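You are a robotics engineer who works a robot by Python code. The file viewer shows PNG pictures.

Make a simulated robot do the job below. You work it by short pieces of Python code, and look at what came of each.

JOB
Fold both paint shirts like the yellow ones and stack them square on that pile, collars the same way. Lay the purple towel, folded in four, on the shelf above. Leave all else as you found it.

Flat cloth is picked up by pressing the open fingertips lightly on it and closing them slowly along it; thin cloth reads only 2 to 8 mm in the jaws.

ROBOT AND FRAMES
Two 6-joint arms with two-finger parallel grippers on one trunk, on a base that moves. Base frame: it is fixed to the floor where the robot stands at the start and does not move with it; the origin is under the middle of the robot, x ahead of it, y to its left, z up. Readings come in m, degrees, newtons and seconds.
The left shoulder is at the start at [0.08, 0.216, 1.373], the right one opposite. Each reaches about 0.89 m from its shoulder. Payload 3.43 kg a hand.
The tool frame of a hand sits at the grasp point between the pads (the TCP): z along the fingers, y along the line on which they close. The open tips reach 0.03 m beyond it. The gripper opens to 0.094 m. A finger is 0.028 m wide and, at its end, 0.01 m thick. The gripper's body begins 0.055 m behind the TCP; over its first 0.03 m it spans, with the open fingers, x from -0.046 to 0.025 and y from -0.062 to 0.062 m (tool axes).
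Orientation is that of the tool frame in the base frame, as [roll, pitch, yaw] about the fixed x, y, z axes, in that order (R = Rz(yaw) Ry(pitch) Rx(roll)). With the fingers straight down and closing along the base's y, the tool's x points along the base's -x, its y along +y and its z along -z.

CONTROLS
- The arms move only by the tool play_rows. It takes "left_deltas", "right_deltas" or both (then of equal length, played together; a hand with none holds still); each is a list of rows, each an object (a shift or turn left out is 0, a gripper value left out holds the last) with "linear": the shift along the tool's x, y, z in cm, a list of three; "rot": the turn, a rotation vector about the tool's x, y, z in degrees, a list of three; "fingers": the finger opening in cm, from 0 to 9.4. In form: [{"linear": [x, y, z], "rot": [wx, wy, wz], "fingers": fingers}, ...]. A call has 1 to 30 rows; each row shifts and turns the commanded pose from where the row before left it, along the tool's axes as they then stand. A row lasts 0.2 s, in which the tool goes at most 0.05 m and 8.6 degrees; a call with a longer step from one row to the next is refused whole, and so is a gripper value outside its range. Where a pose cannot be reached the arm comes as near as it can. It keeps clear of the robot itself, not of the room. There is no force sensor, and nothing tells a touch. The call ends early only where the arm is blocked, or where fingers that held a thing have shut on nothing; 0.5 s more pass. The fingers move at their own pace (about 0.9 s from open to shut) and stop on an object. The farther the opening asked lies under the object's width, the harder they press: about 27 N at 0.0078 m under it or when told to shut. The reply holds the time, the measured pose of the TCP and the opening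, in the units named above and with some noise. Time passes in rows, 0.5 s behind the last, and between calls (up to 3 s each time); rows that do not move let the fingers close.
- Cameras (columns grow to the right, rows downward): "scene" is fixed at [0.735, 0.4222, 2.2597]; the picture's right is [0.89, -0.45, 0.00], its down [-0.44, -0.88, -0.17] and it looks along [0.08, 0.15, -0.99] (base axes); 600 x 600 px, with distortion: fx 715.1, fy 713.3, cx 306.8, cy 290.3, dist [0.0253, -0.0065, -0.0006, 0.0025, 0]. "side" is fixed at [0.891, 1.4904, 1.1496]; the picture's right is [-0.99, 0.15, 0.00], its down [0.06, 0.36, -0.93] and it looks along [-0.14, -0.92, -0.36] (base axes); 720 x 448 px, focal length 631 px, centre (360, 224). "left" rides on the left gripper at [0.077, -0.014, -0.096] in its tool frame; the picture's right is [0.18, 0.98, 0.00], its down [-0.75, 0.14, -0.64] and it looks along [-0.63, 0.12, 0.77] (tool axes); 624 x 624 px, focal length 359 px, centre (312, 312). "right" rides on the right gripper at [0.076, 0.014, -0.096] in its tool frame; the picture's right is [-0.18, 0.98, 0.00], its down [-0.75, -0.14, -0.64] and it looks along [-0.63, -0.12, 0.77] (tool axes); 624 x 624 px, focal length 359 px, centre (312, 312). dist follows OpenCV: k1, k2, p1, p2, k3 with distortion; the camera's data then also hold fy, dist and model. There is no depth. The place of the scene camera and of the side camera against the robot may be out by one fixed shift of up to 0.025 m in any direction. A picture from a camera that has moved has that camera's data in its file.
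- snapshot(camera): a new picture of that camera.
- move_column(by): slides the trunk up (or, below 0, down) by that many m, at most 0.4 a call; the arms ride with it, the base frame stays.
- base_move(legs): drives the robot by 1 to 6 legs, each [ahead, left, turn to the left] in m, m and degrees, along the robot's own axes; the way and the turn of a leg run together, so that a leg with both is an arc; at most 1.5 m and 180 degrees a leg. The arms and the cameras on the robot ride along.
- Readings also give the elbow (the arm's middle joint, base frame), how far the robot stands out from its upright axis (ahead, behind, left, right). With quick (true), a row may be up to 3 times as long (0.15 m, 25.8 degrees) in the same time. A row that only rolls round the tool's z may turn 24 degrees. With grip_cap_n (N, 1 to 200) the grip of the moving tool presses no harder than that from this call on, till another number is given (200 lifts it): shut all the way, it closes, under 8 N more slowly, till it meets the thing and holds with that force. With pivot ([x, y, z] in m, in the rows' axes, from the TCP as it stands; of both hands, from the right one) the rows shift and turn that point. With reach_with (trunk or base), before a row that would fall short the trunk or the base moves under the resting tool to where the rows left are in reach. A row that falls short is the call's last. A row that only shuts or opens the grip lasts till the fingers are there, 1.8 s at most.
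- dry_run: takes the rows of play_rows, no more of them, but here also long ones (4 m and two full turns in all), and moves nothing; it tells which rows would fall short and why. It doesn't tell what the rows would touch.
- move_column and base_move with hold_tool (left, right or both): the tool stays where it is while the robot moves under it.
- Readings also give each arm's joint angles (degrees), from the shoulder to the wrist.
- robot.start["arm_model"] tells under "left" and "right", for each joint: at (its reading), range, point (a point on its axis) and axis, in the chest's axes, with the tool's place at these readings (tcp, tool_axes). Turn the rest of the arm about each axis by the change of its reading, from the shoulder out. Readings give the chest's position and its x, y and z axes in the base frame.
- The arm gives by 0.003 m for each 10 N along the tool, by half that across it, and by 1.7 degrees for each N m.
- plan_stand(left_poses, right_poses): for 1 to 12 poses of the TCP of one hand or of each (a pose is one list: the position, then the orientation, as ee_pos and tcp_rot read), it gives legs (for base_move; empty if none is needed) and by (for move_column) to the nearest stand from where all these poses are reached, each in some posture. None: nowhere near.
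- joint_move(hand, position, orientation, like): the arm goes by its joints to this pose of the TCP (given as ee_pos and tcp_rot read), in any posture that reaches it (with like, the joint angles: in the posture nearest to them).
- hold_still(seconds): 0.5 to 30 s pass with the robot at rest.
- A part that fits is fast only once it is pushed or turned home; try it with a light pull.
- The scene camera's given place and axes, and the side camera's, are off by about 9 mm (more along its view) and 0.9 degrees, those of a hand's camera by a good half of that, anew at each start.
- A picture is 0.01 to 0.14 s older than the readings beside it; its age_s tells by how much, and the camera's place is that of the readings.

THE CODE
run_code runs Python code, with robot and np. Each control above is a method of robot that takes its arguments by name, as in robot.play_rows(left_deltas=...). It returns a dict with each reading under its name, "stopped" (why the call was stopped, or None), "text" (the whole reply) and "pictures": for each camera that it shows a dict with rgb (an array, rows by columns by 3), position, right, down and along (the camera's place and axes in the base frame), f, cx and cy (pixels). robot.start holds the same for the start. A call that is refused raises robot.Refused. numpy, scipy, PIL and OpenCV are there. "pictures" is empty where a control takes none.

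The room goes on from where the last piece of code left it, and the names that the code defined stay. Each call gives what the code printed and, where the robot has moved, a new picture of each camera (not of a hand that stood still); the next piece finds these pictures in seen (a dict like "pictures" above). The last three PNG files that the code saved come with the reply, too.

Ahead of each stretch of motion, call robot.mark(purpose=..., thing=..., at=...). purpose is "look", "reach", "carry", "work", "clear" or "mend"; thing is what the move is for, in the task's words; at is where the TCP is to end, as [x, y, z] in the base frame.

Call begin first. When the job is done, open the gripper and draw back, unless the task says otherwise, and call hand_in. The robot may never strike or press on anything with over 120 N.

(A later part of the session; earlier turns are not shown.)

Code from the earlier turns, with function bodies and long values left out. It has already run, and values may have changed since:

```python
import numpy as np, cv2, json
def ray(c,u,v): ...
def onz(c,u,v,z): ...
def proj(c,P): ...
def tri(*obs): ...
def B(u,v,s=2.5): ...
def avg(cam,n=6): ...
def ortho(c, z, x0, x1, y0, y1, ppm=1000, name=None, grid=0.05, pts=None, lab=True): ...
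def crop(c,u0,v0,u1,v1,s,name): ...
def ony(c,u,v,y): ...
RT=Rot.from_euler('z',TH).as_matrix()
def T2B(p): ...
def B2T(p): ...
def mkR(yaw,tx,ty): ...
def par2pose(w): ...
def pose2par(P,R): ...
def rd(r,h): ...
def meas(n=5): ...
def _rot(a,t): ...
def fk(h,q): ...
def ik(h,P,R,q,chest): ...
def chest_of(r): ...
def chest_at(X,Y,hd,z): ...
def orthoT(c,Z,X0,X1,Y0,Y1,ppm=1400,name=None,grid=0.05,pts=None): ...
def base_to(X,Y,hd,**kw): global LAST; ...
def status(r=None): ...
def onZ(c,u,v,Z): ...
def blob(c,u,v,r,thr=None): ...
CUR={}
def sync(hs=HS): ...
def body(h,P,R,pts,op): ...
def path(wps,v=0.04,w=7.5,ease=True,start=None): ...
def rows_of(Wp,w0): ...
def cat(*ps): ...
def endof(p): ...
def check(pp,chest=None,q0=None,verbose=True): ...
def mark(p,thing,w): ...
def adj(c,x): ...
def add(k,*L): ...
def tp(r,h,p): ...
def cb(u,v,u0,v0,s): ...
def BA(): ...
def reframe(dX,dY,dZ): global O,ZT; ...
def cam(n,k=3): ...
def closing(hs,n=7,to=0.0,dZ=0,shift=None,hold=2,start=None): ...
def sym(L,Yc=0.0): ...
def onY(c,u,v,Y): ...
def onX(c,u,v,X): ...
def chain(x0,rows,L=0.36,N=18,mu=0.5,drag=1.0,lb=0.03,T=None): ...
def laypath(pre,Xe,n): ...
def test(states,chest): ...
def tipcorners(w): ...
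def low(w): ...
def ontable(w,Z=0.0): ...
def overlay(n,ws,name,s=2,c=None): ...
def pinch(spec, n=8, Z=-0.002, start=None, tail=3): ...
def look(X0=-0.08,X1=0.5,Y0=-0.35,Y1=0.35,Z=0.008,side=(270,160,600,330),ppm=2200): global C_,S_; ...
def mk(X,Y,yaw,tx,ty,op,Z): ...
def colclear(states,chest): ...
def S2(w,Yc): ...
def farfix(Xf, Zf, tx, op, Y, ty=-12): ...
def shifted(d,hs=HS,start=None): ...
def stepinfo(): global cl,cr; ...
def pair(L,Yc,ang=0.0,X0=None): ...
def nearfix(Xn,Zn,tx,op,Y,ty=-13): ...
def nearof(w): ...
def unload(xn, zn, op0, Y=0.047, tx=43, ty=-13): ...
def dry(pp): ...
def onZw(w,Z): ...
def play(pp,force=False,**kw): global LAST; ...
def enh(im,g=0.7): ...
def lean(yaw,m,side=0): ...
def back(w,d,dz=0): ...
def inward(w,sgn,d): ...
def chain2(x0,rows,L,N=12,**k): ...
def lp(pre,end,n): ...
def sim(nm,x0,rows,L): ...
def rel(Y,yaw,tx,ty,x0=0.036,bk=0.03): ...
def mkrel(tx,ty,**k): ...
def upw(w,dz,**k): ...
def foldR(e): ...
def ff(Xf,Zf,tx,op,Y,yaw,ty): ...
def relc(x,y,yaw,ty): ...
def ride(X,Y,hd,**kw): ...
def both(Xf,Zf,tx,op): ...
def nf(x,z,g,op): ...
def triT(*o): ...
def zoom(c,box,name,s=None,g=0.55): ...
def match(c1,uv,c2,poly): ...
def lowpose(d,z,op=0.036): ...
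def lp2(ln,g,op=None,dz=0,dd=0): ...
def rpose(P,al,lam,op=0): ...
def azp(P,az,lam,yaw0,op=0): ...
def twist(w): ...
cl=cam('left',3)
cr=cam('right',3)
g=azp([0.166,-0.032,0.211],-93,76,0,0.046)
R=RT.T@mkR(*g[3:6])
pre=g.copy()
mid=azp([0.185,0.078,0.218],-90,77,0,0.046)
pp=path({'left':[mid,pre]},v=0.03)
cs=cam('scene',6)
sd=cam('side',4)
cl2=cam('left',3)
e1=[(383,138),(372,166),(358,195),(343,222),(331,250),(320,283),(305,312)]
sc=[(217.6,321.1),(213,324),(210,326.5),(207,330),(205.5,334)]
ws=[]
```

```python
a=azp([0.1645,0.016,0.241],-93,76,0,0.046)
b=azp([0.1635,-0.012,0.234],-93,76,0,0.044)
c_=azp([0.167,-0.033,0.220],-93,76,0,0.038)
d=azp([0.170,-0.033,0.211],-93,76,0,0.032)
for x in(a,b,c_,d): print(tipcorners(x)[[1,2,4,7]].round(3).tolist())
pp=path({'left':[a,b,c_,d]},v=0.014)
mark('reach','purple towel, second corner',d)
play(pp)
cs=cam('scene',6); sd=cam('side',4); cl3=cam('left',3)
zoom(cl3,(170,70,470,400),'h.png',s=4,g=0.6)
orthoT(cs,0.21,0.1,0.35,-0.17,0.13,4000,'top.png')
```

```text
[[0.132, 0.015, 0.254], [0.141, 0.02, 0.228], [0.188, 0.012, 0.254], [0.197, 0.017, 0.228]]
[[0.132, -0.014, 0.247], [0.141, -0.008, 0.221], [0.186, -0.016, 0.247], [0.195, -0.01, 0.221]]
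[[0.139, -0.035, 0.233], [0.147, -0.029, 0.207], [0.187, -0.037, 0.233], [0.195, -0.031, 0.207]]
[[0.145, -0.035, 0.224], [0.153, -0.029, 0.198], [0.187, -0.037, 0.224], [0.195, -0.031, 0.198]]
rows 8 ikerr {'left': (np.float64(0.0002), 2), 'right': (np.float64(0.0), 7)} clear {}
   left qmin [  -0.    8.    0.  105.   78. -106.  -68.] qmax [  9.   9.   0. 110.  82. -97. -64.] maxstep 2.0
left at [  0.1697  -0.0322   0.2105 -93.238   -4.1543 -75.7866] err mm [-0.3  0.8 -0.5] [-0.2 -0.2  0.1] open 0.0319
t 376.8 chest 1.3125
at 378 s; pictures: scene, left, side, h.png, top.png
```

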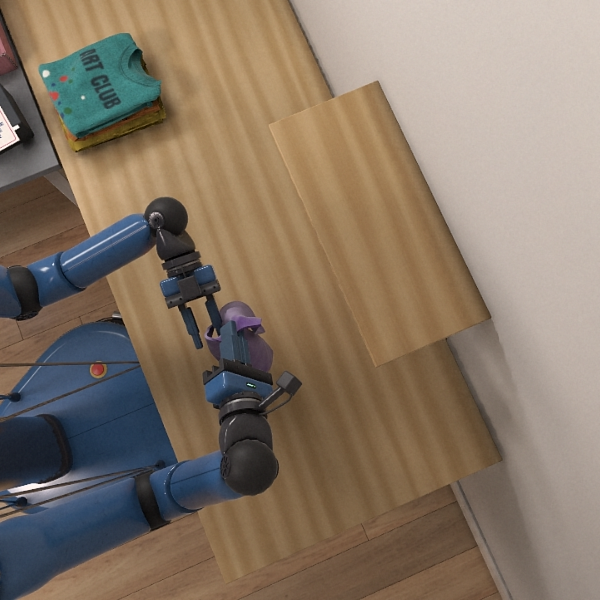

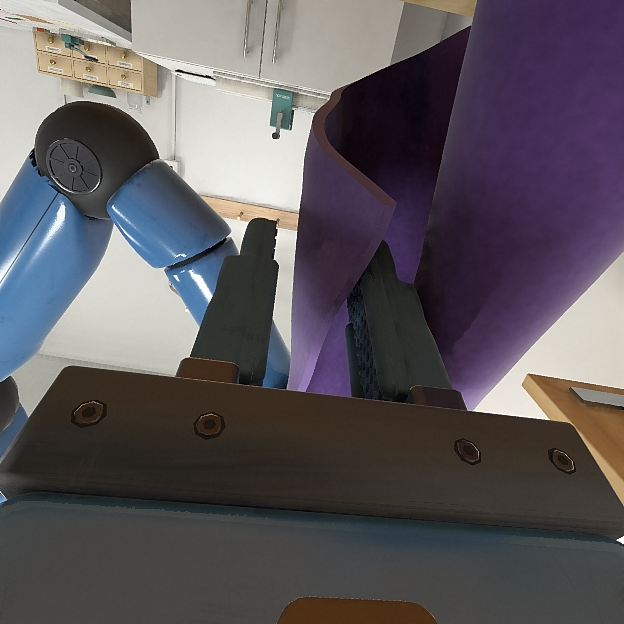

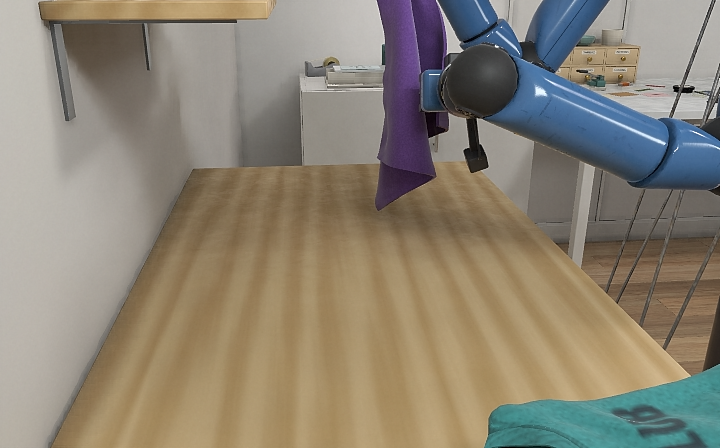

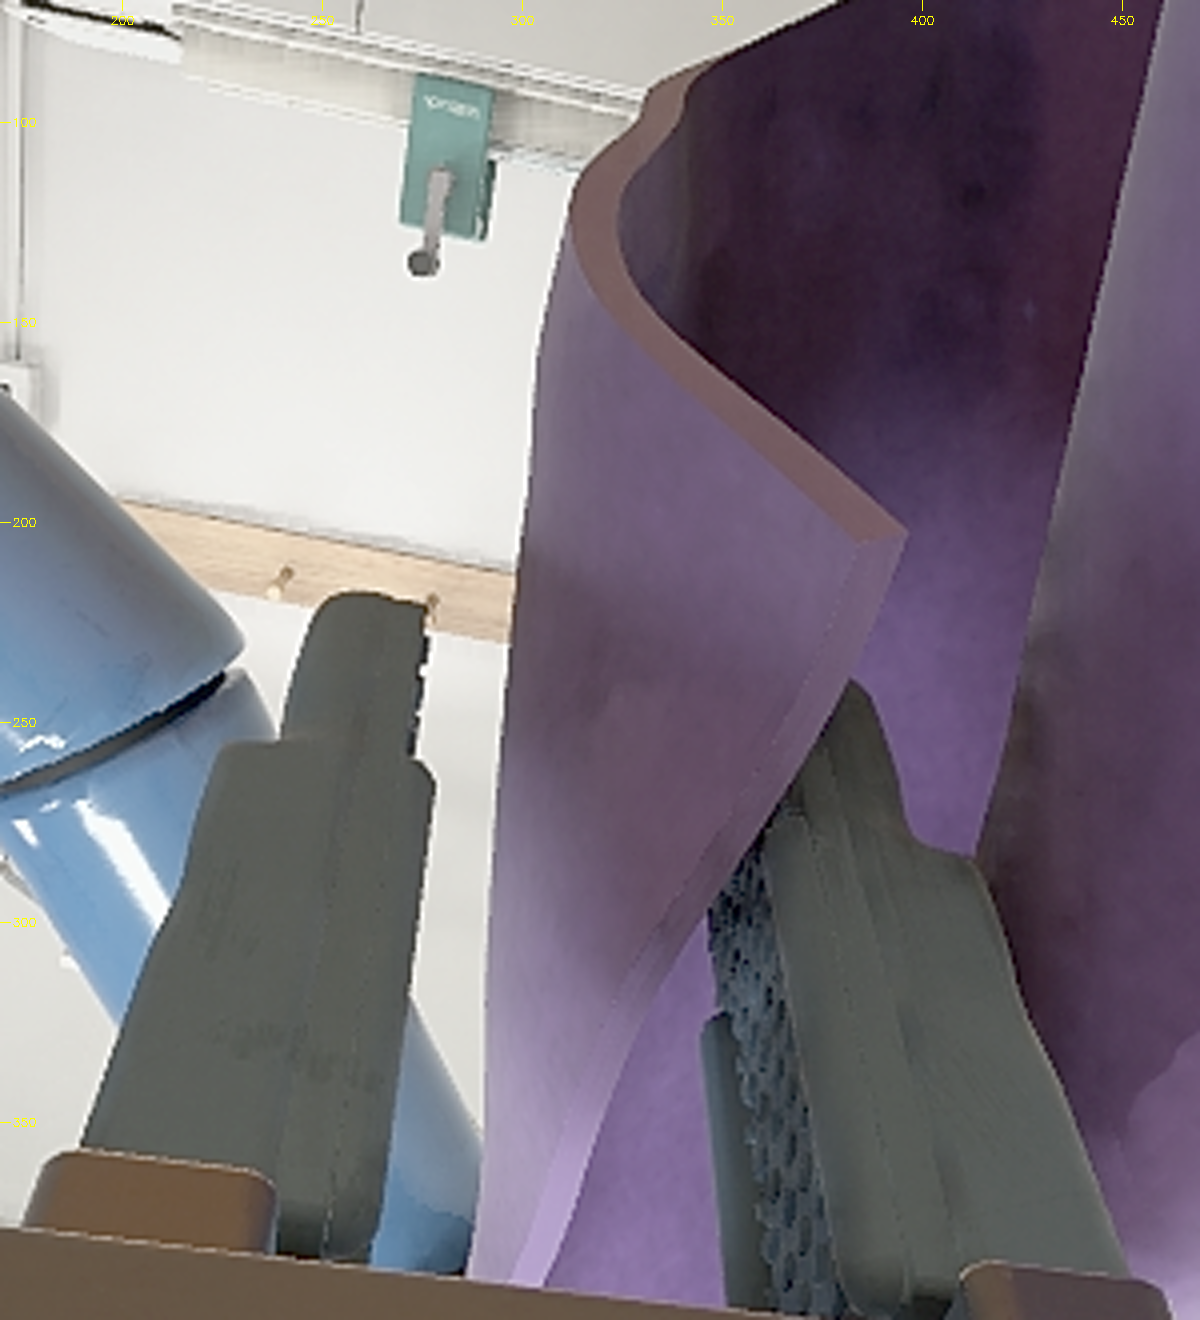

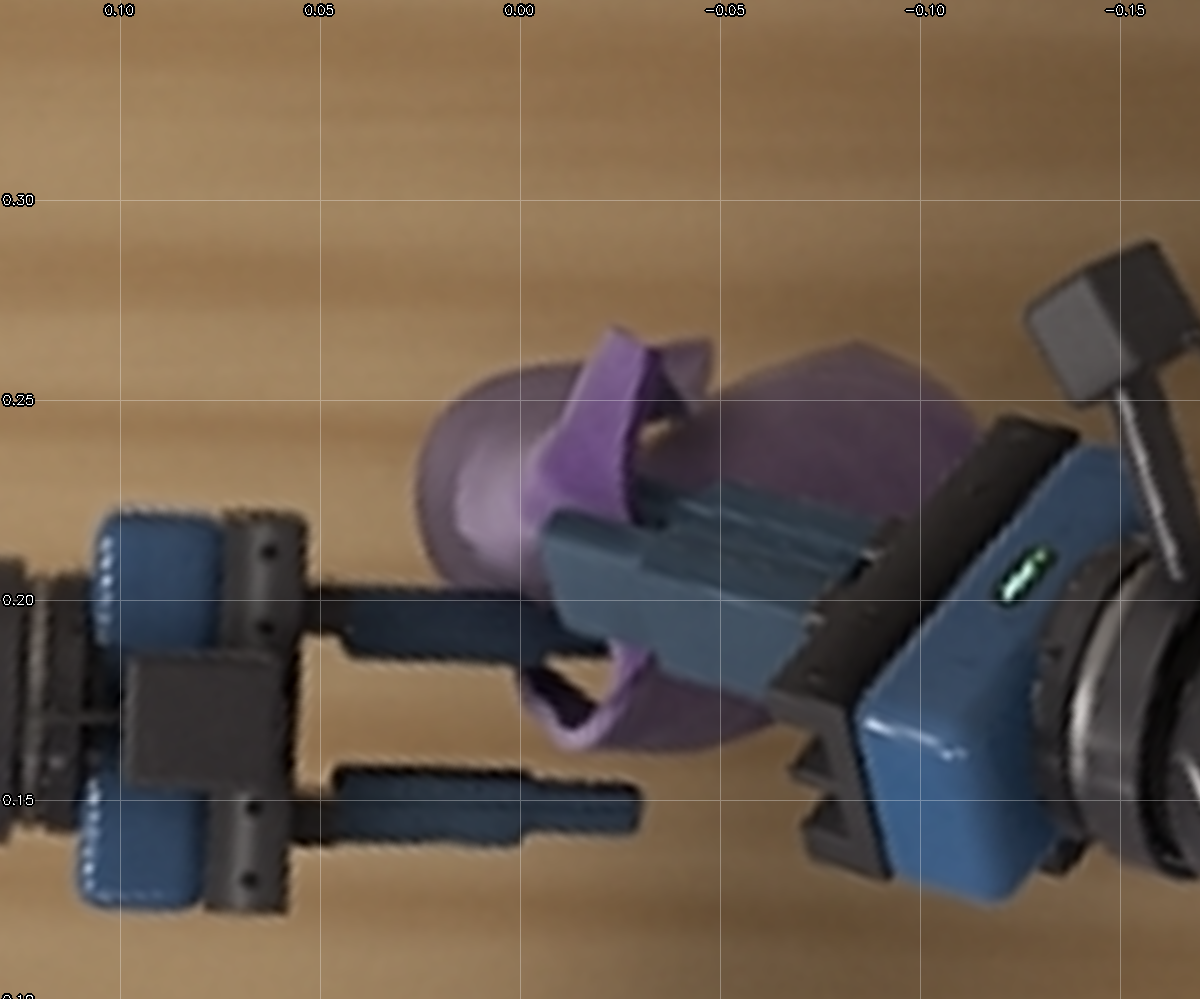

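```python
d=CUR['left'].copy(); rows=[]
for i,op in enumerate([0.024,0.016,0.008,0,0,0]):
    x=d.copy(); f=min(1,(i+1)/3); x[0]+=0.002*f; x[1]-=0.0015*f; x[6]=op; rows.append(x)
play({'left':np.array(rows)})
cl4=cam('left',3); cs=cam('scene',4)
zoom(cl4,(170,70,470,400),'h.png',s=4,g=0.6)
orthoT(cs,0.21,0.1,0.35,-0.17,0.13,4000,'top.png')
```

```text
rows 6 ikerr {'left': (np.float64(0.0), 5), 'right': (np.float64(0.0), 5)} clear {}
   left qmin [ -1.   8.   0. 105.  78. -97. -68.] qmax [ -0.   8.   0. 105.  78. -97. -68.] maxstep 0.0
left at [  0.1718  -0.0332   0.2108 -93.1999  -3.7142 -75.9148] err mm [-0.2  1.3 -0.2] [-0.2  0.3 -0. ] open 0.0073
t 385.1 chest 1.3125
at 385 s; pictures: scene, left, side, h.png, top.png
```

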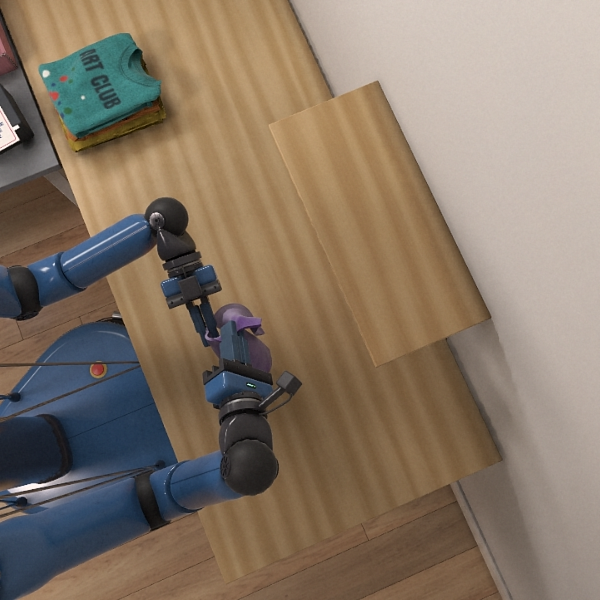

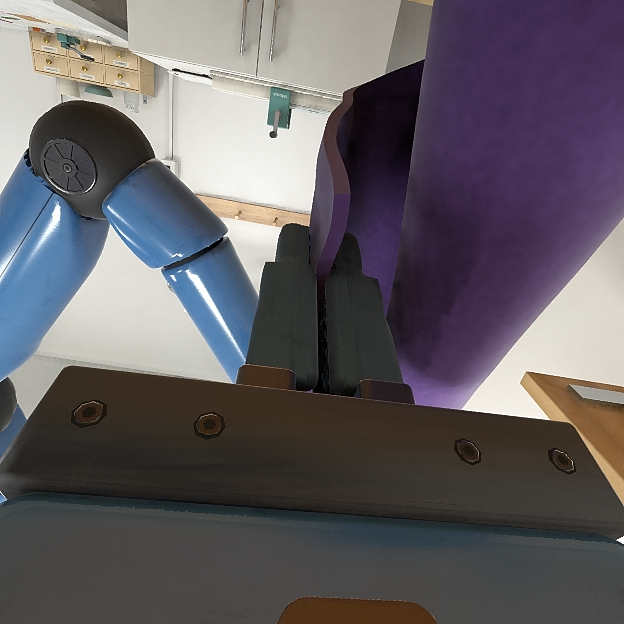

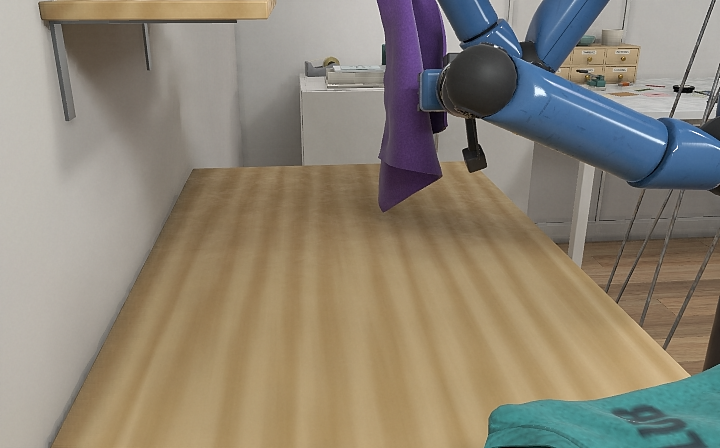

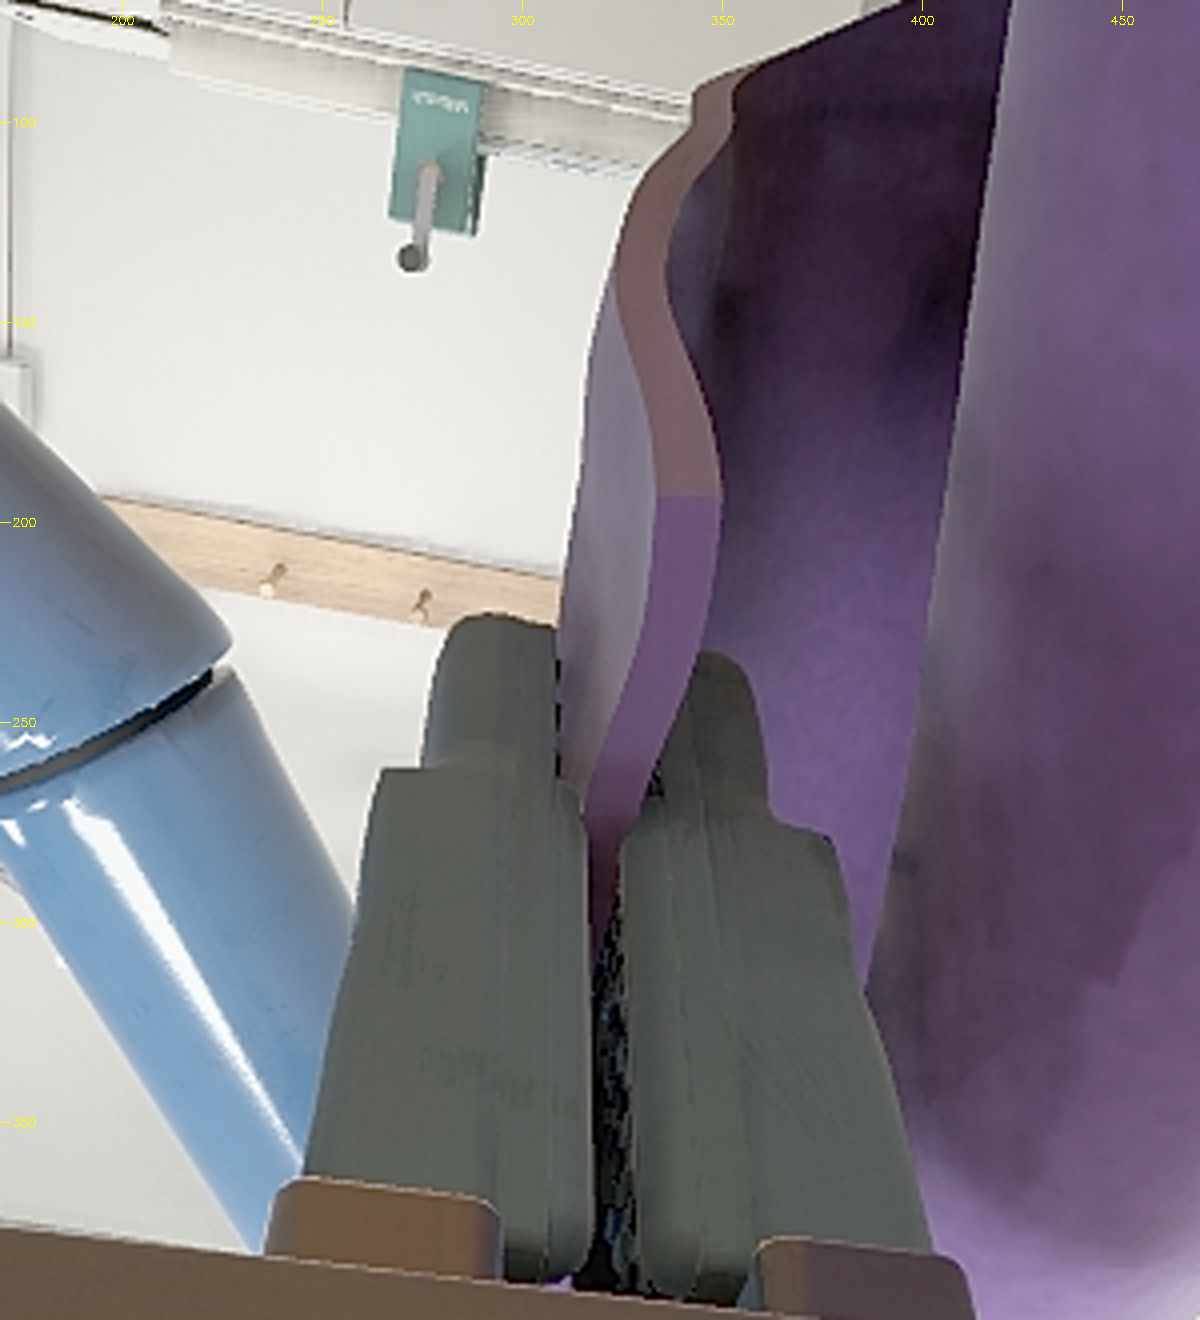

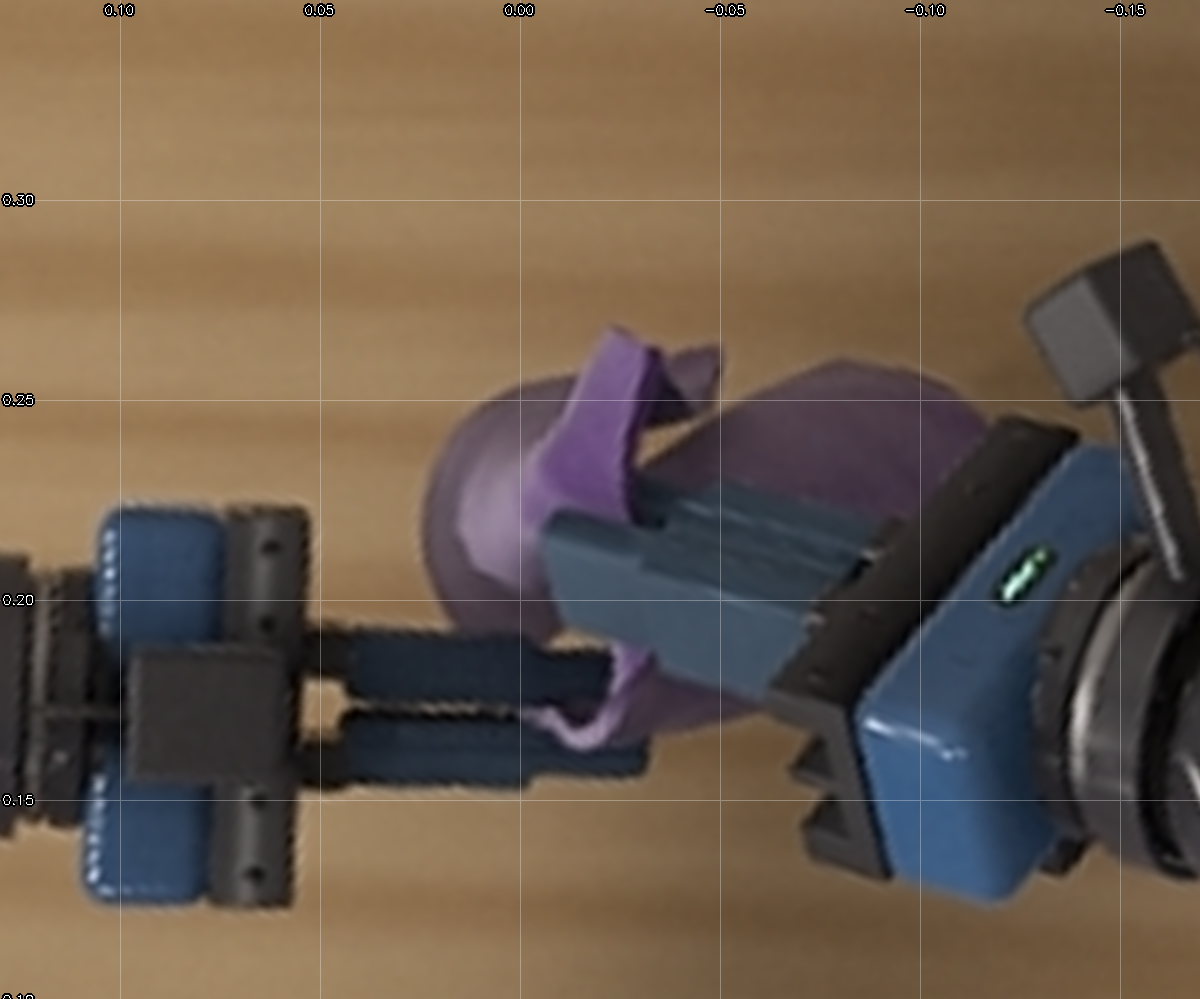

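```python
print(robot.snapshot(camera='left').get('left_opening'))
Lw=[[0.195,-0.002,0.245,-92,14,-60,0],[0.24,0.04,0.292,-91,36,-33,0],[0.29,0.068,0.325,-90,50,0,0]]
Rw=[[0.235,-0.058,0.368,178,33,49,0],[0.26,-0.084,0.355,135,48,25,0],[0.29,-0.108,0.325,90,50,0,0]]
pp=path({'left':Lw,'right':Rw},w=6.5)
check(pp)
print([round(float(np.linalg.norm(par2pose(a)[0]-par2pose(b)[0])),3) for a,b in zip(pp['left'],pp['right'])])
print([round(float(np.linalg.norm(a[:3]-b[:3])),3) for a,b in zip(pp['left'],pp['right'])])
```

```text
None
rows 20 ikerr {'left': (np.float64(0.0002), 0), 'right': (np.float64(0.0002), 19)} clear {}
   left qmin [ -22.    8.    0.  107.  -17. -107.  -80.] qmax [  1.  22.   0. 135.  76. -97. -63.] maxstep 6.0
   right qmin [ -21.   21.    0.  124.  -16. -107. -162.] qmax [   2.   25.    0.  139.   66. -104.  -80.] maxstep 5.0
[0.177, 0.173, 0.17, 0.167, 0.165, 0.164, 0.162, 0.161, 0.161, 0.161, 0.161, 0.163, 0.164, 0.166, 0.167, 0.169, 0.171, 0.173, 0.175, 0.176]
[0.161, 0.155, 0.15, 0.146, 0.142, 0.14, 0.137, 0.135, 0.135, 0.135, 0.137, 0.14, 0.143, 0.147, 0.151, 0.156, 0.162, 0.167, 0.173, 0.176]
at 385 s; pictures: none, as the robot has not moved
```

```python
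mark('work','purple towel',Lw[-1])
play(pp)
cs=cam('scene',6); sd=cam('side',4); cl=cam('left',3); cr=cam('right',3)
orthoT(cs,0.3,0.1,0.45,-0.22,0.2,3000,'top.png')
zoom(sd,(270,0,530,240),'a.png',s=5)
```

```text
rows 20 ikerr {'left': (np.float64(0.0002), 0), 'right': (np.float64(0.0002), 19)} clear {}
   left qmin [ -22.    8.    0.  107.  -17. -107.  -80.] qmax [  1.  22.   0. 135.  76. -97. -63.] maxstep 6.0
   right qmin [ -21.   21.    0.  124.  -16. -107. -162.] qmax [   2.   25.    0.  139.   66. -104.  -80.] maxstep 5.0
left at [  0.2897   0.0699   0.3248 -89.95    50.2      0.0438] err mm [-0.3  1.9 -0.2] [0.1 0.2 0. ] open 0.0073
right at [ 0.2904 -0.1086  0.3244 90.05   50.      0.0436] err mm [ 0.4 -0.6 -0.6] [ 0.1 -0.   0. ] open 0.0038
t 390.3 chest 1.3125
at 393 s; pictures: scene, right, left, side, top.png, a.png
```

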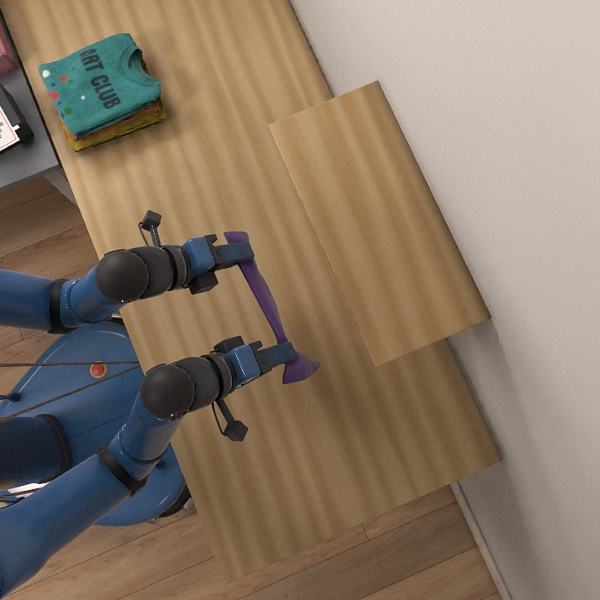

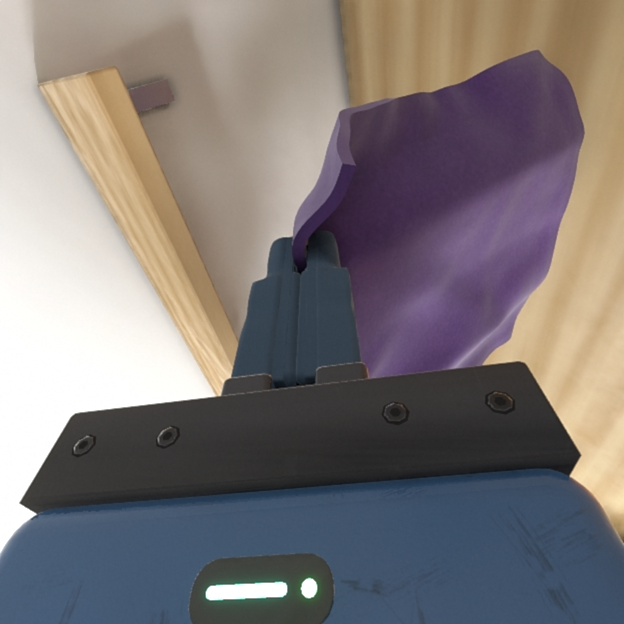

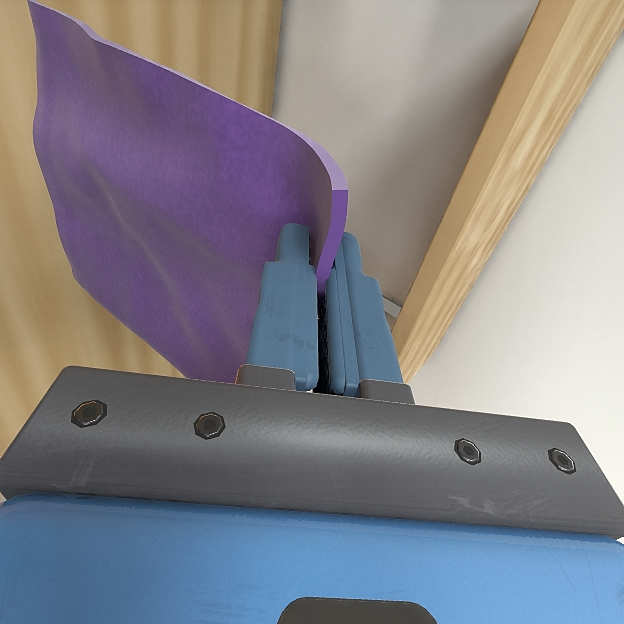

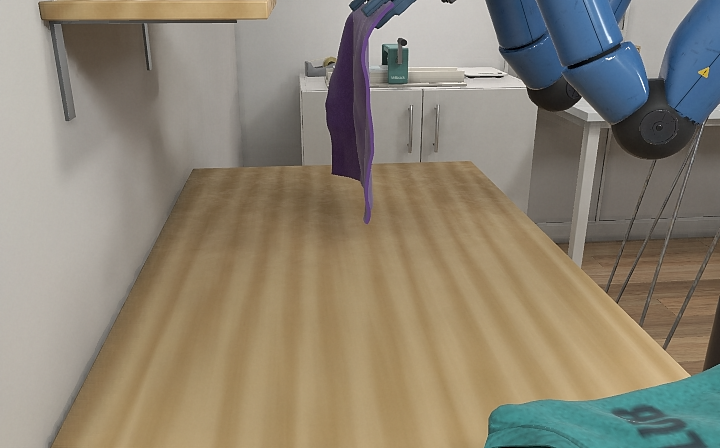

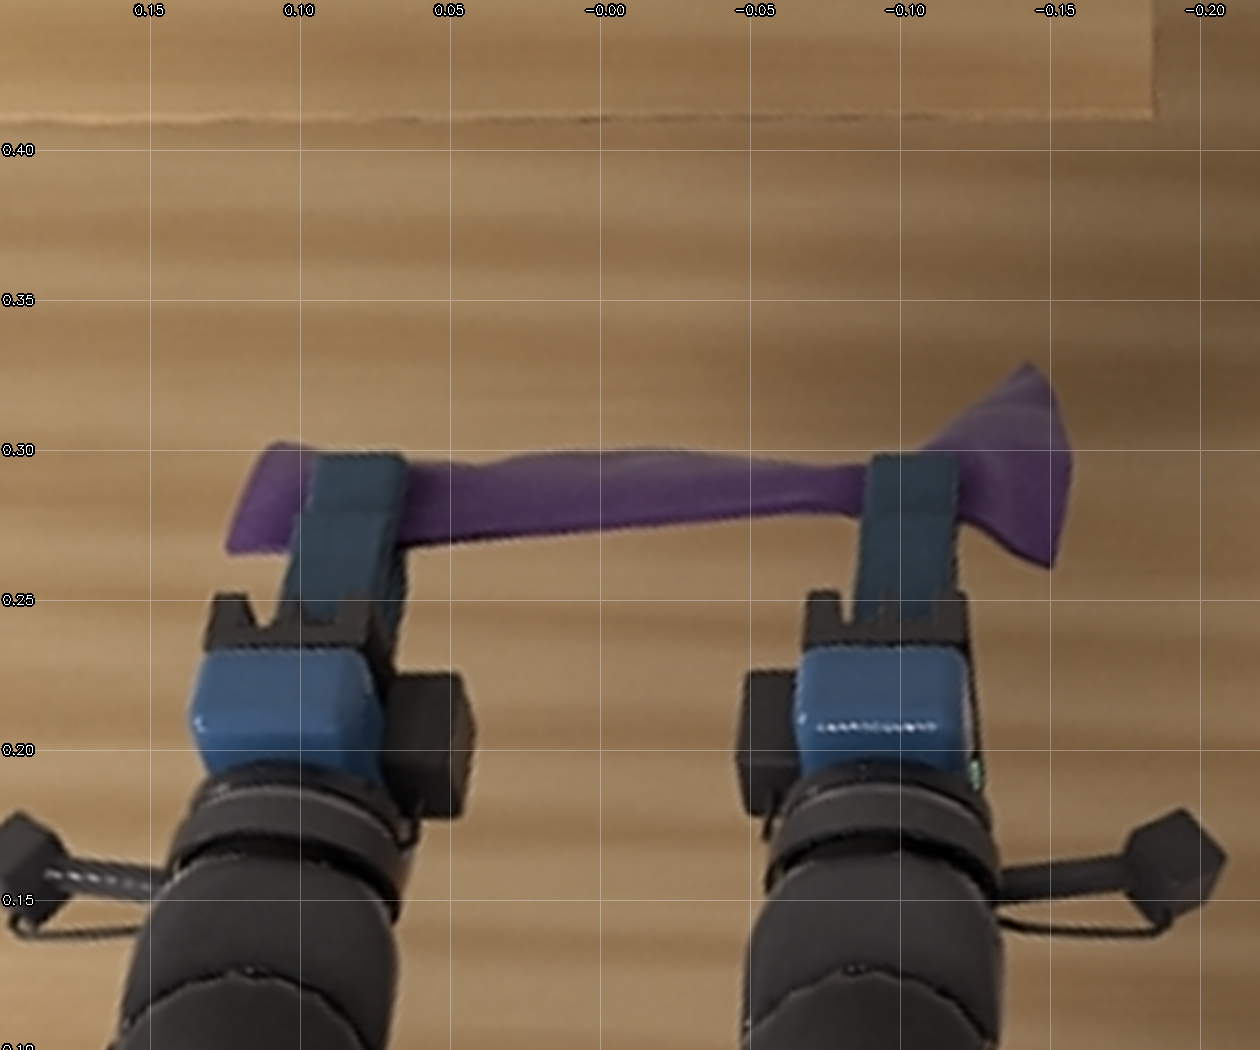

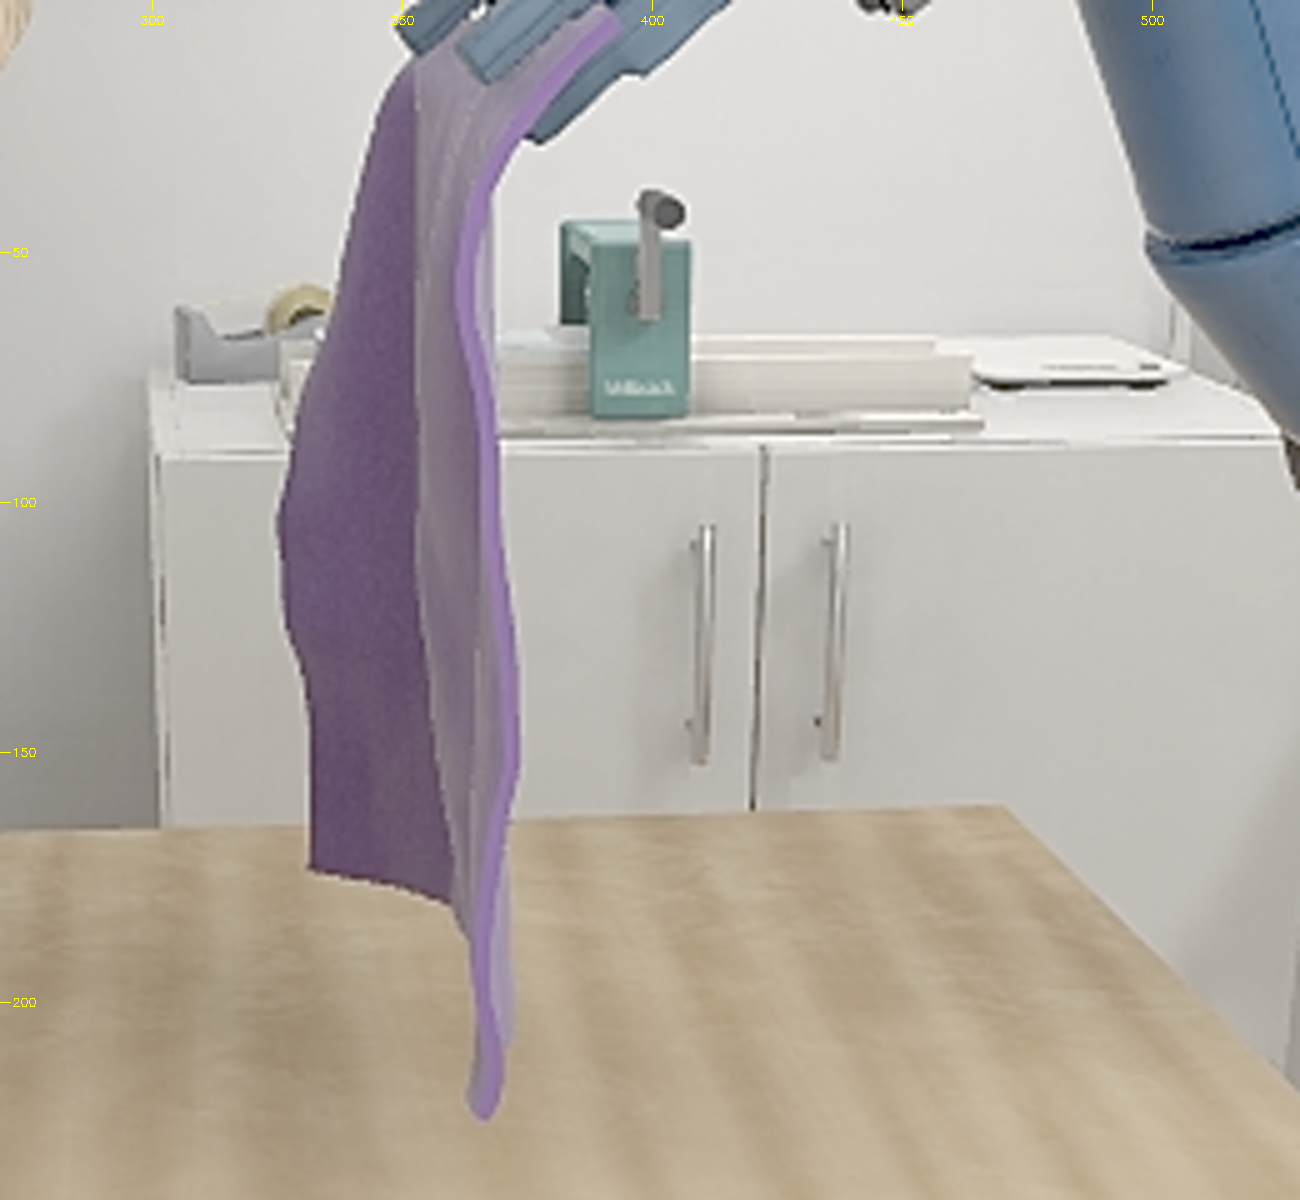

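```python
print('BR',triT((sd,331.5,173),(cr,538,51)))
print('BL',triT((sd,366,223),(cl,28,-1)), triT((sd,366,223),(cr,512,336)))
print('BR2',triT((sd,331.5,173),(cl,76,282)))
print('TL',triT((sd,392,4),(cl,340,190)))
def sceneuv(X,Y,Z): return proj(cs,T2B([X,Y,Z]))[0]
print('TR',triT((cs,*sceneuv(0.2605,-0.150,0.3)),(cr,349,165)))
print('TLs',triT((cs,*sceneuv(0.266,0.124,0.3)),(cl,340,190)))
zoom(cr,(270,30,600,390),'r.png',s=3,g=0.5)
zoom(cl,(0,0,400,390),'h.png',s=3,g=0.7)
```

```text
BR (array([ 0.3257, -0.1373,  0.0701]), [0.0009, 0.0009])
BL (array([0.298 , 0.1191, 0.0789]), [0.0005, 0.0005]) (array([0.2958, 0.1244, 0.0802]), [0.0023, 0.0023])
BR2 (array([ 0.3074, -0.1023,  0.0705]), [0.0231, 0.0231])
TL (array([0.2686, 0.1095, 0.3424]), [0.001, 0.001])
TR (array([ 0.2611, -0.1518,  0.3218]), [0.0007, 0.0007])
TLs (array([0.2663, 0.1109, 0.3451]), [0.0004, 0.0004])
at 393 s; pictures: r.png, h.png
```

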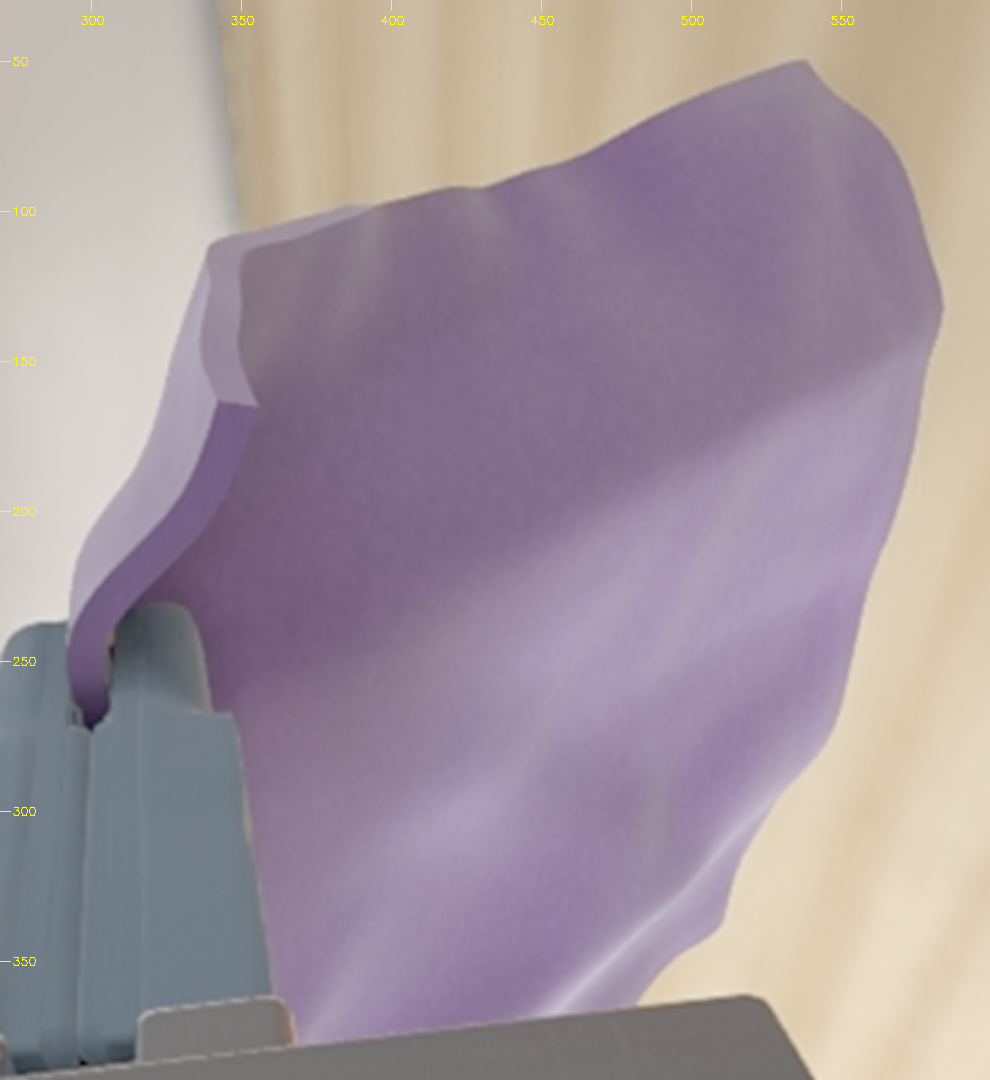

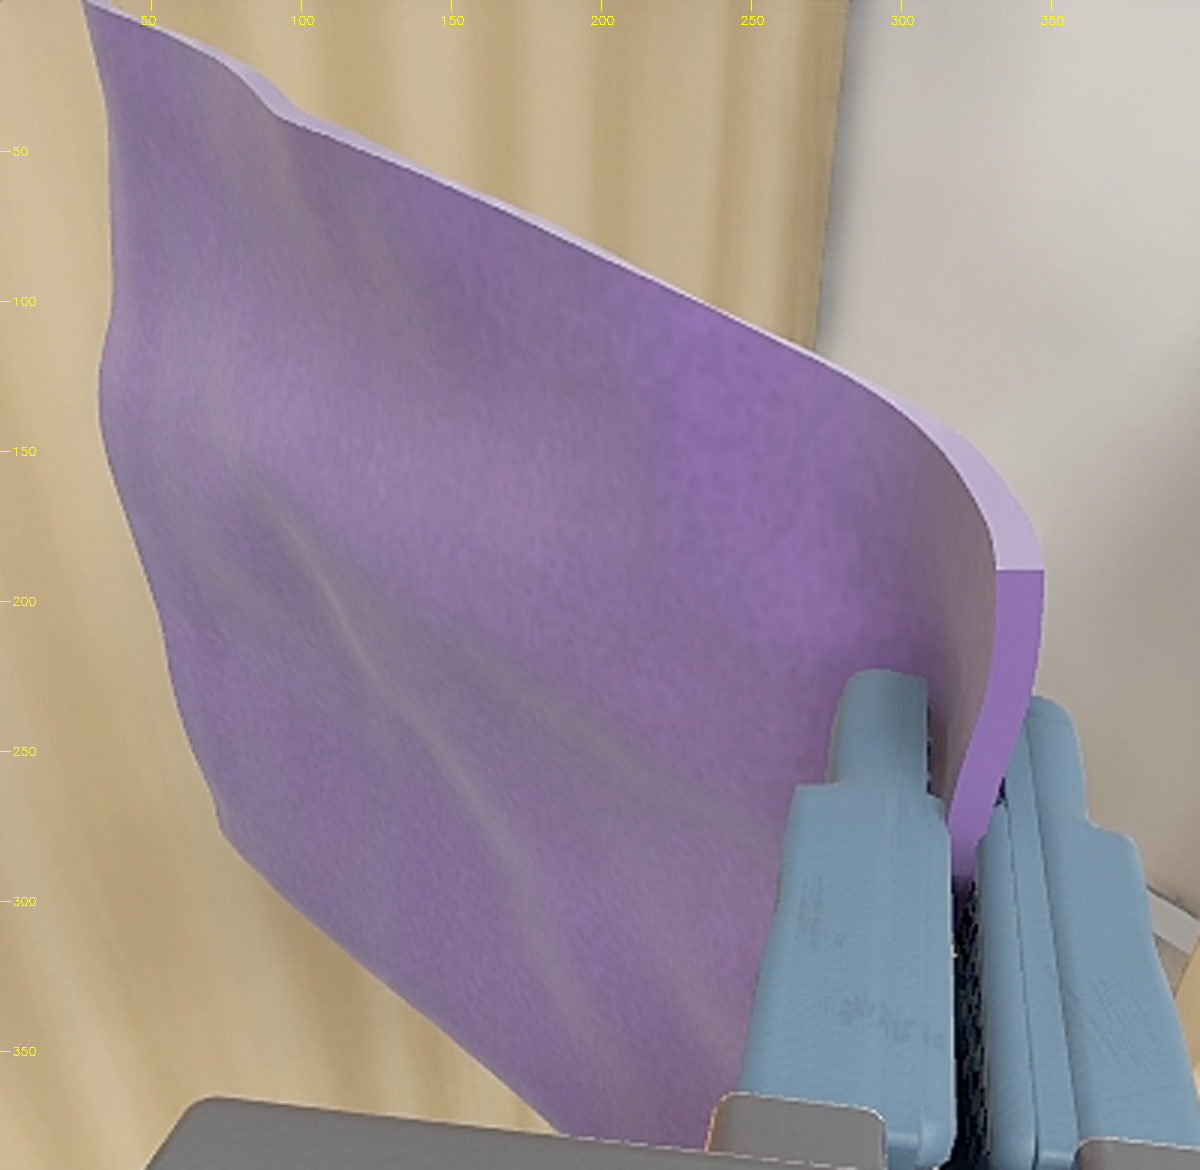

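```python
mark('work','purple towel',[0.18,0.068,0.325,-90,50,0,0])
base_to(-0.40,-0.02,0); sync(); status()
cs=cam('scene',6); sd=cam('side',4); cr=cam('right',2)
zoom(sd,(330,0,590,240),'a.png',s=5)
```

```text
left [  0.1822   0.0681   0.3249 -89.55    50.1985   0.3943] open 0.0073 q [-21.9, 21.6, 0.0, 131.3, -17.5, -104.3, -79.7]
right [ 0.1843 -0.1095  0.3247 90.3966 49.9995  0.2322] open 0.0038 q [-21.3, 21.8, 0.0, 131.1, -16.5, -104.3, -80.4]
t 394.4 base T [-0.3976 -0.022 ] 0.15 chest z 1.3125 stopped None
at 401 s; pictures: scene, right, left, side, a.png
```

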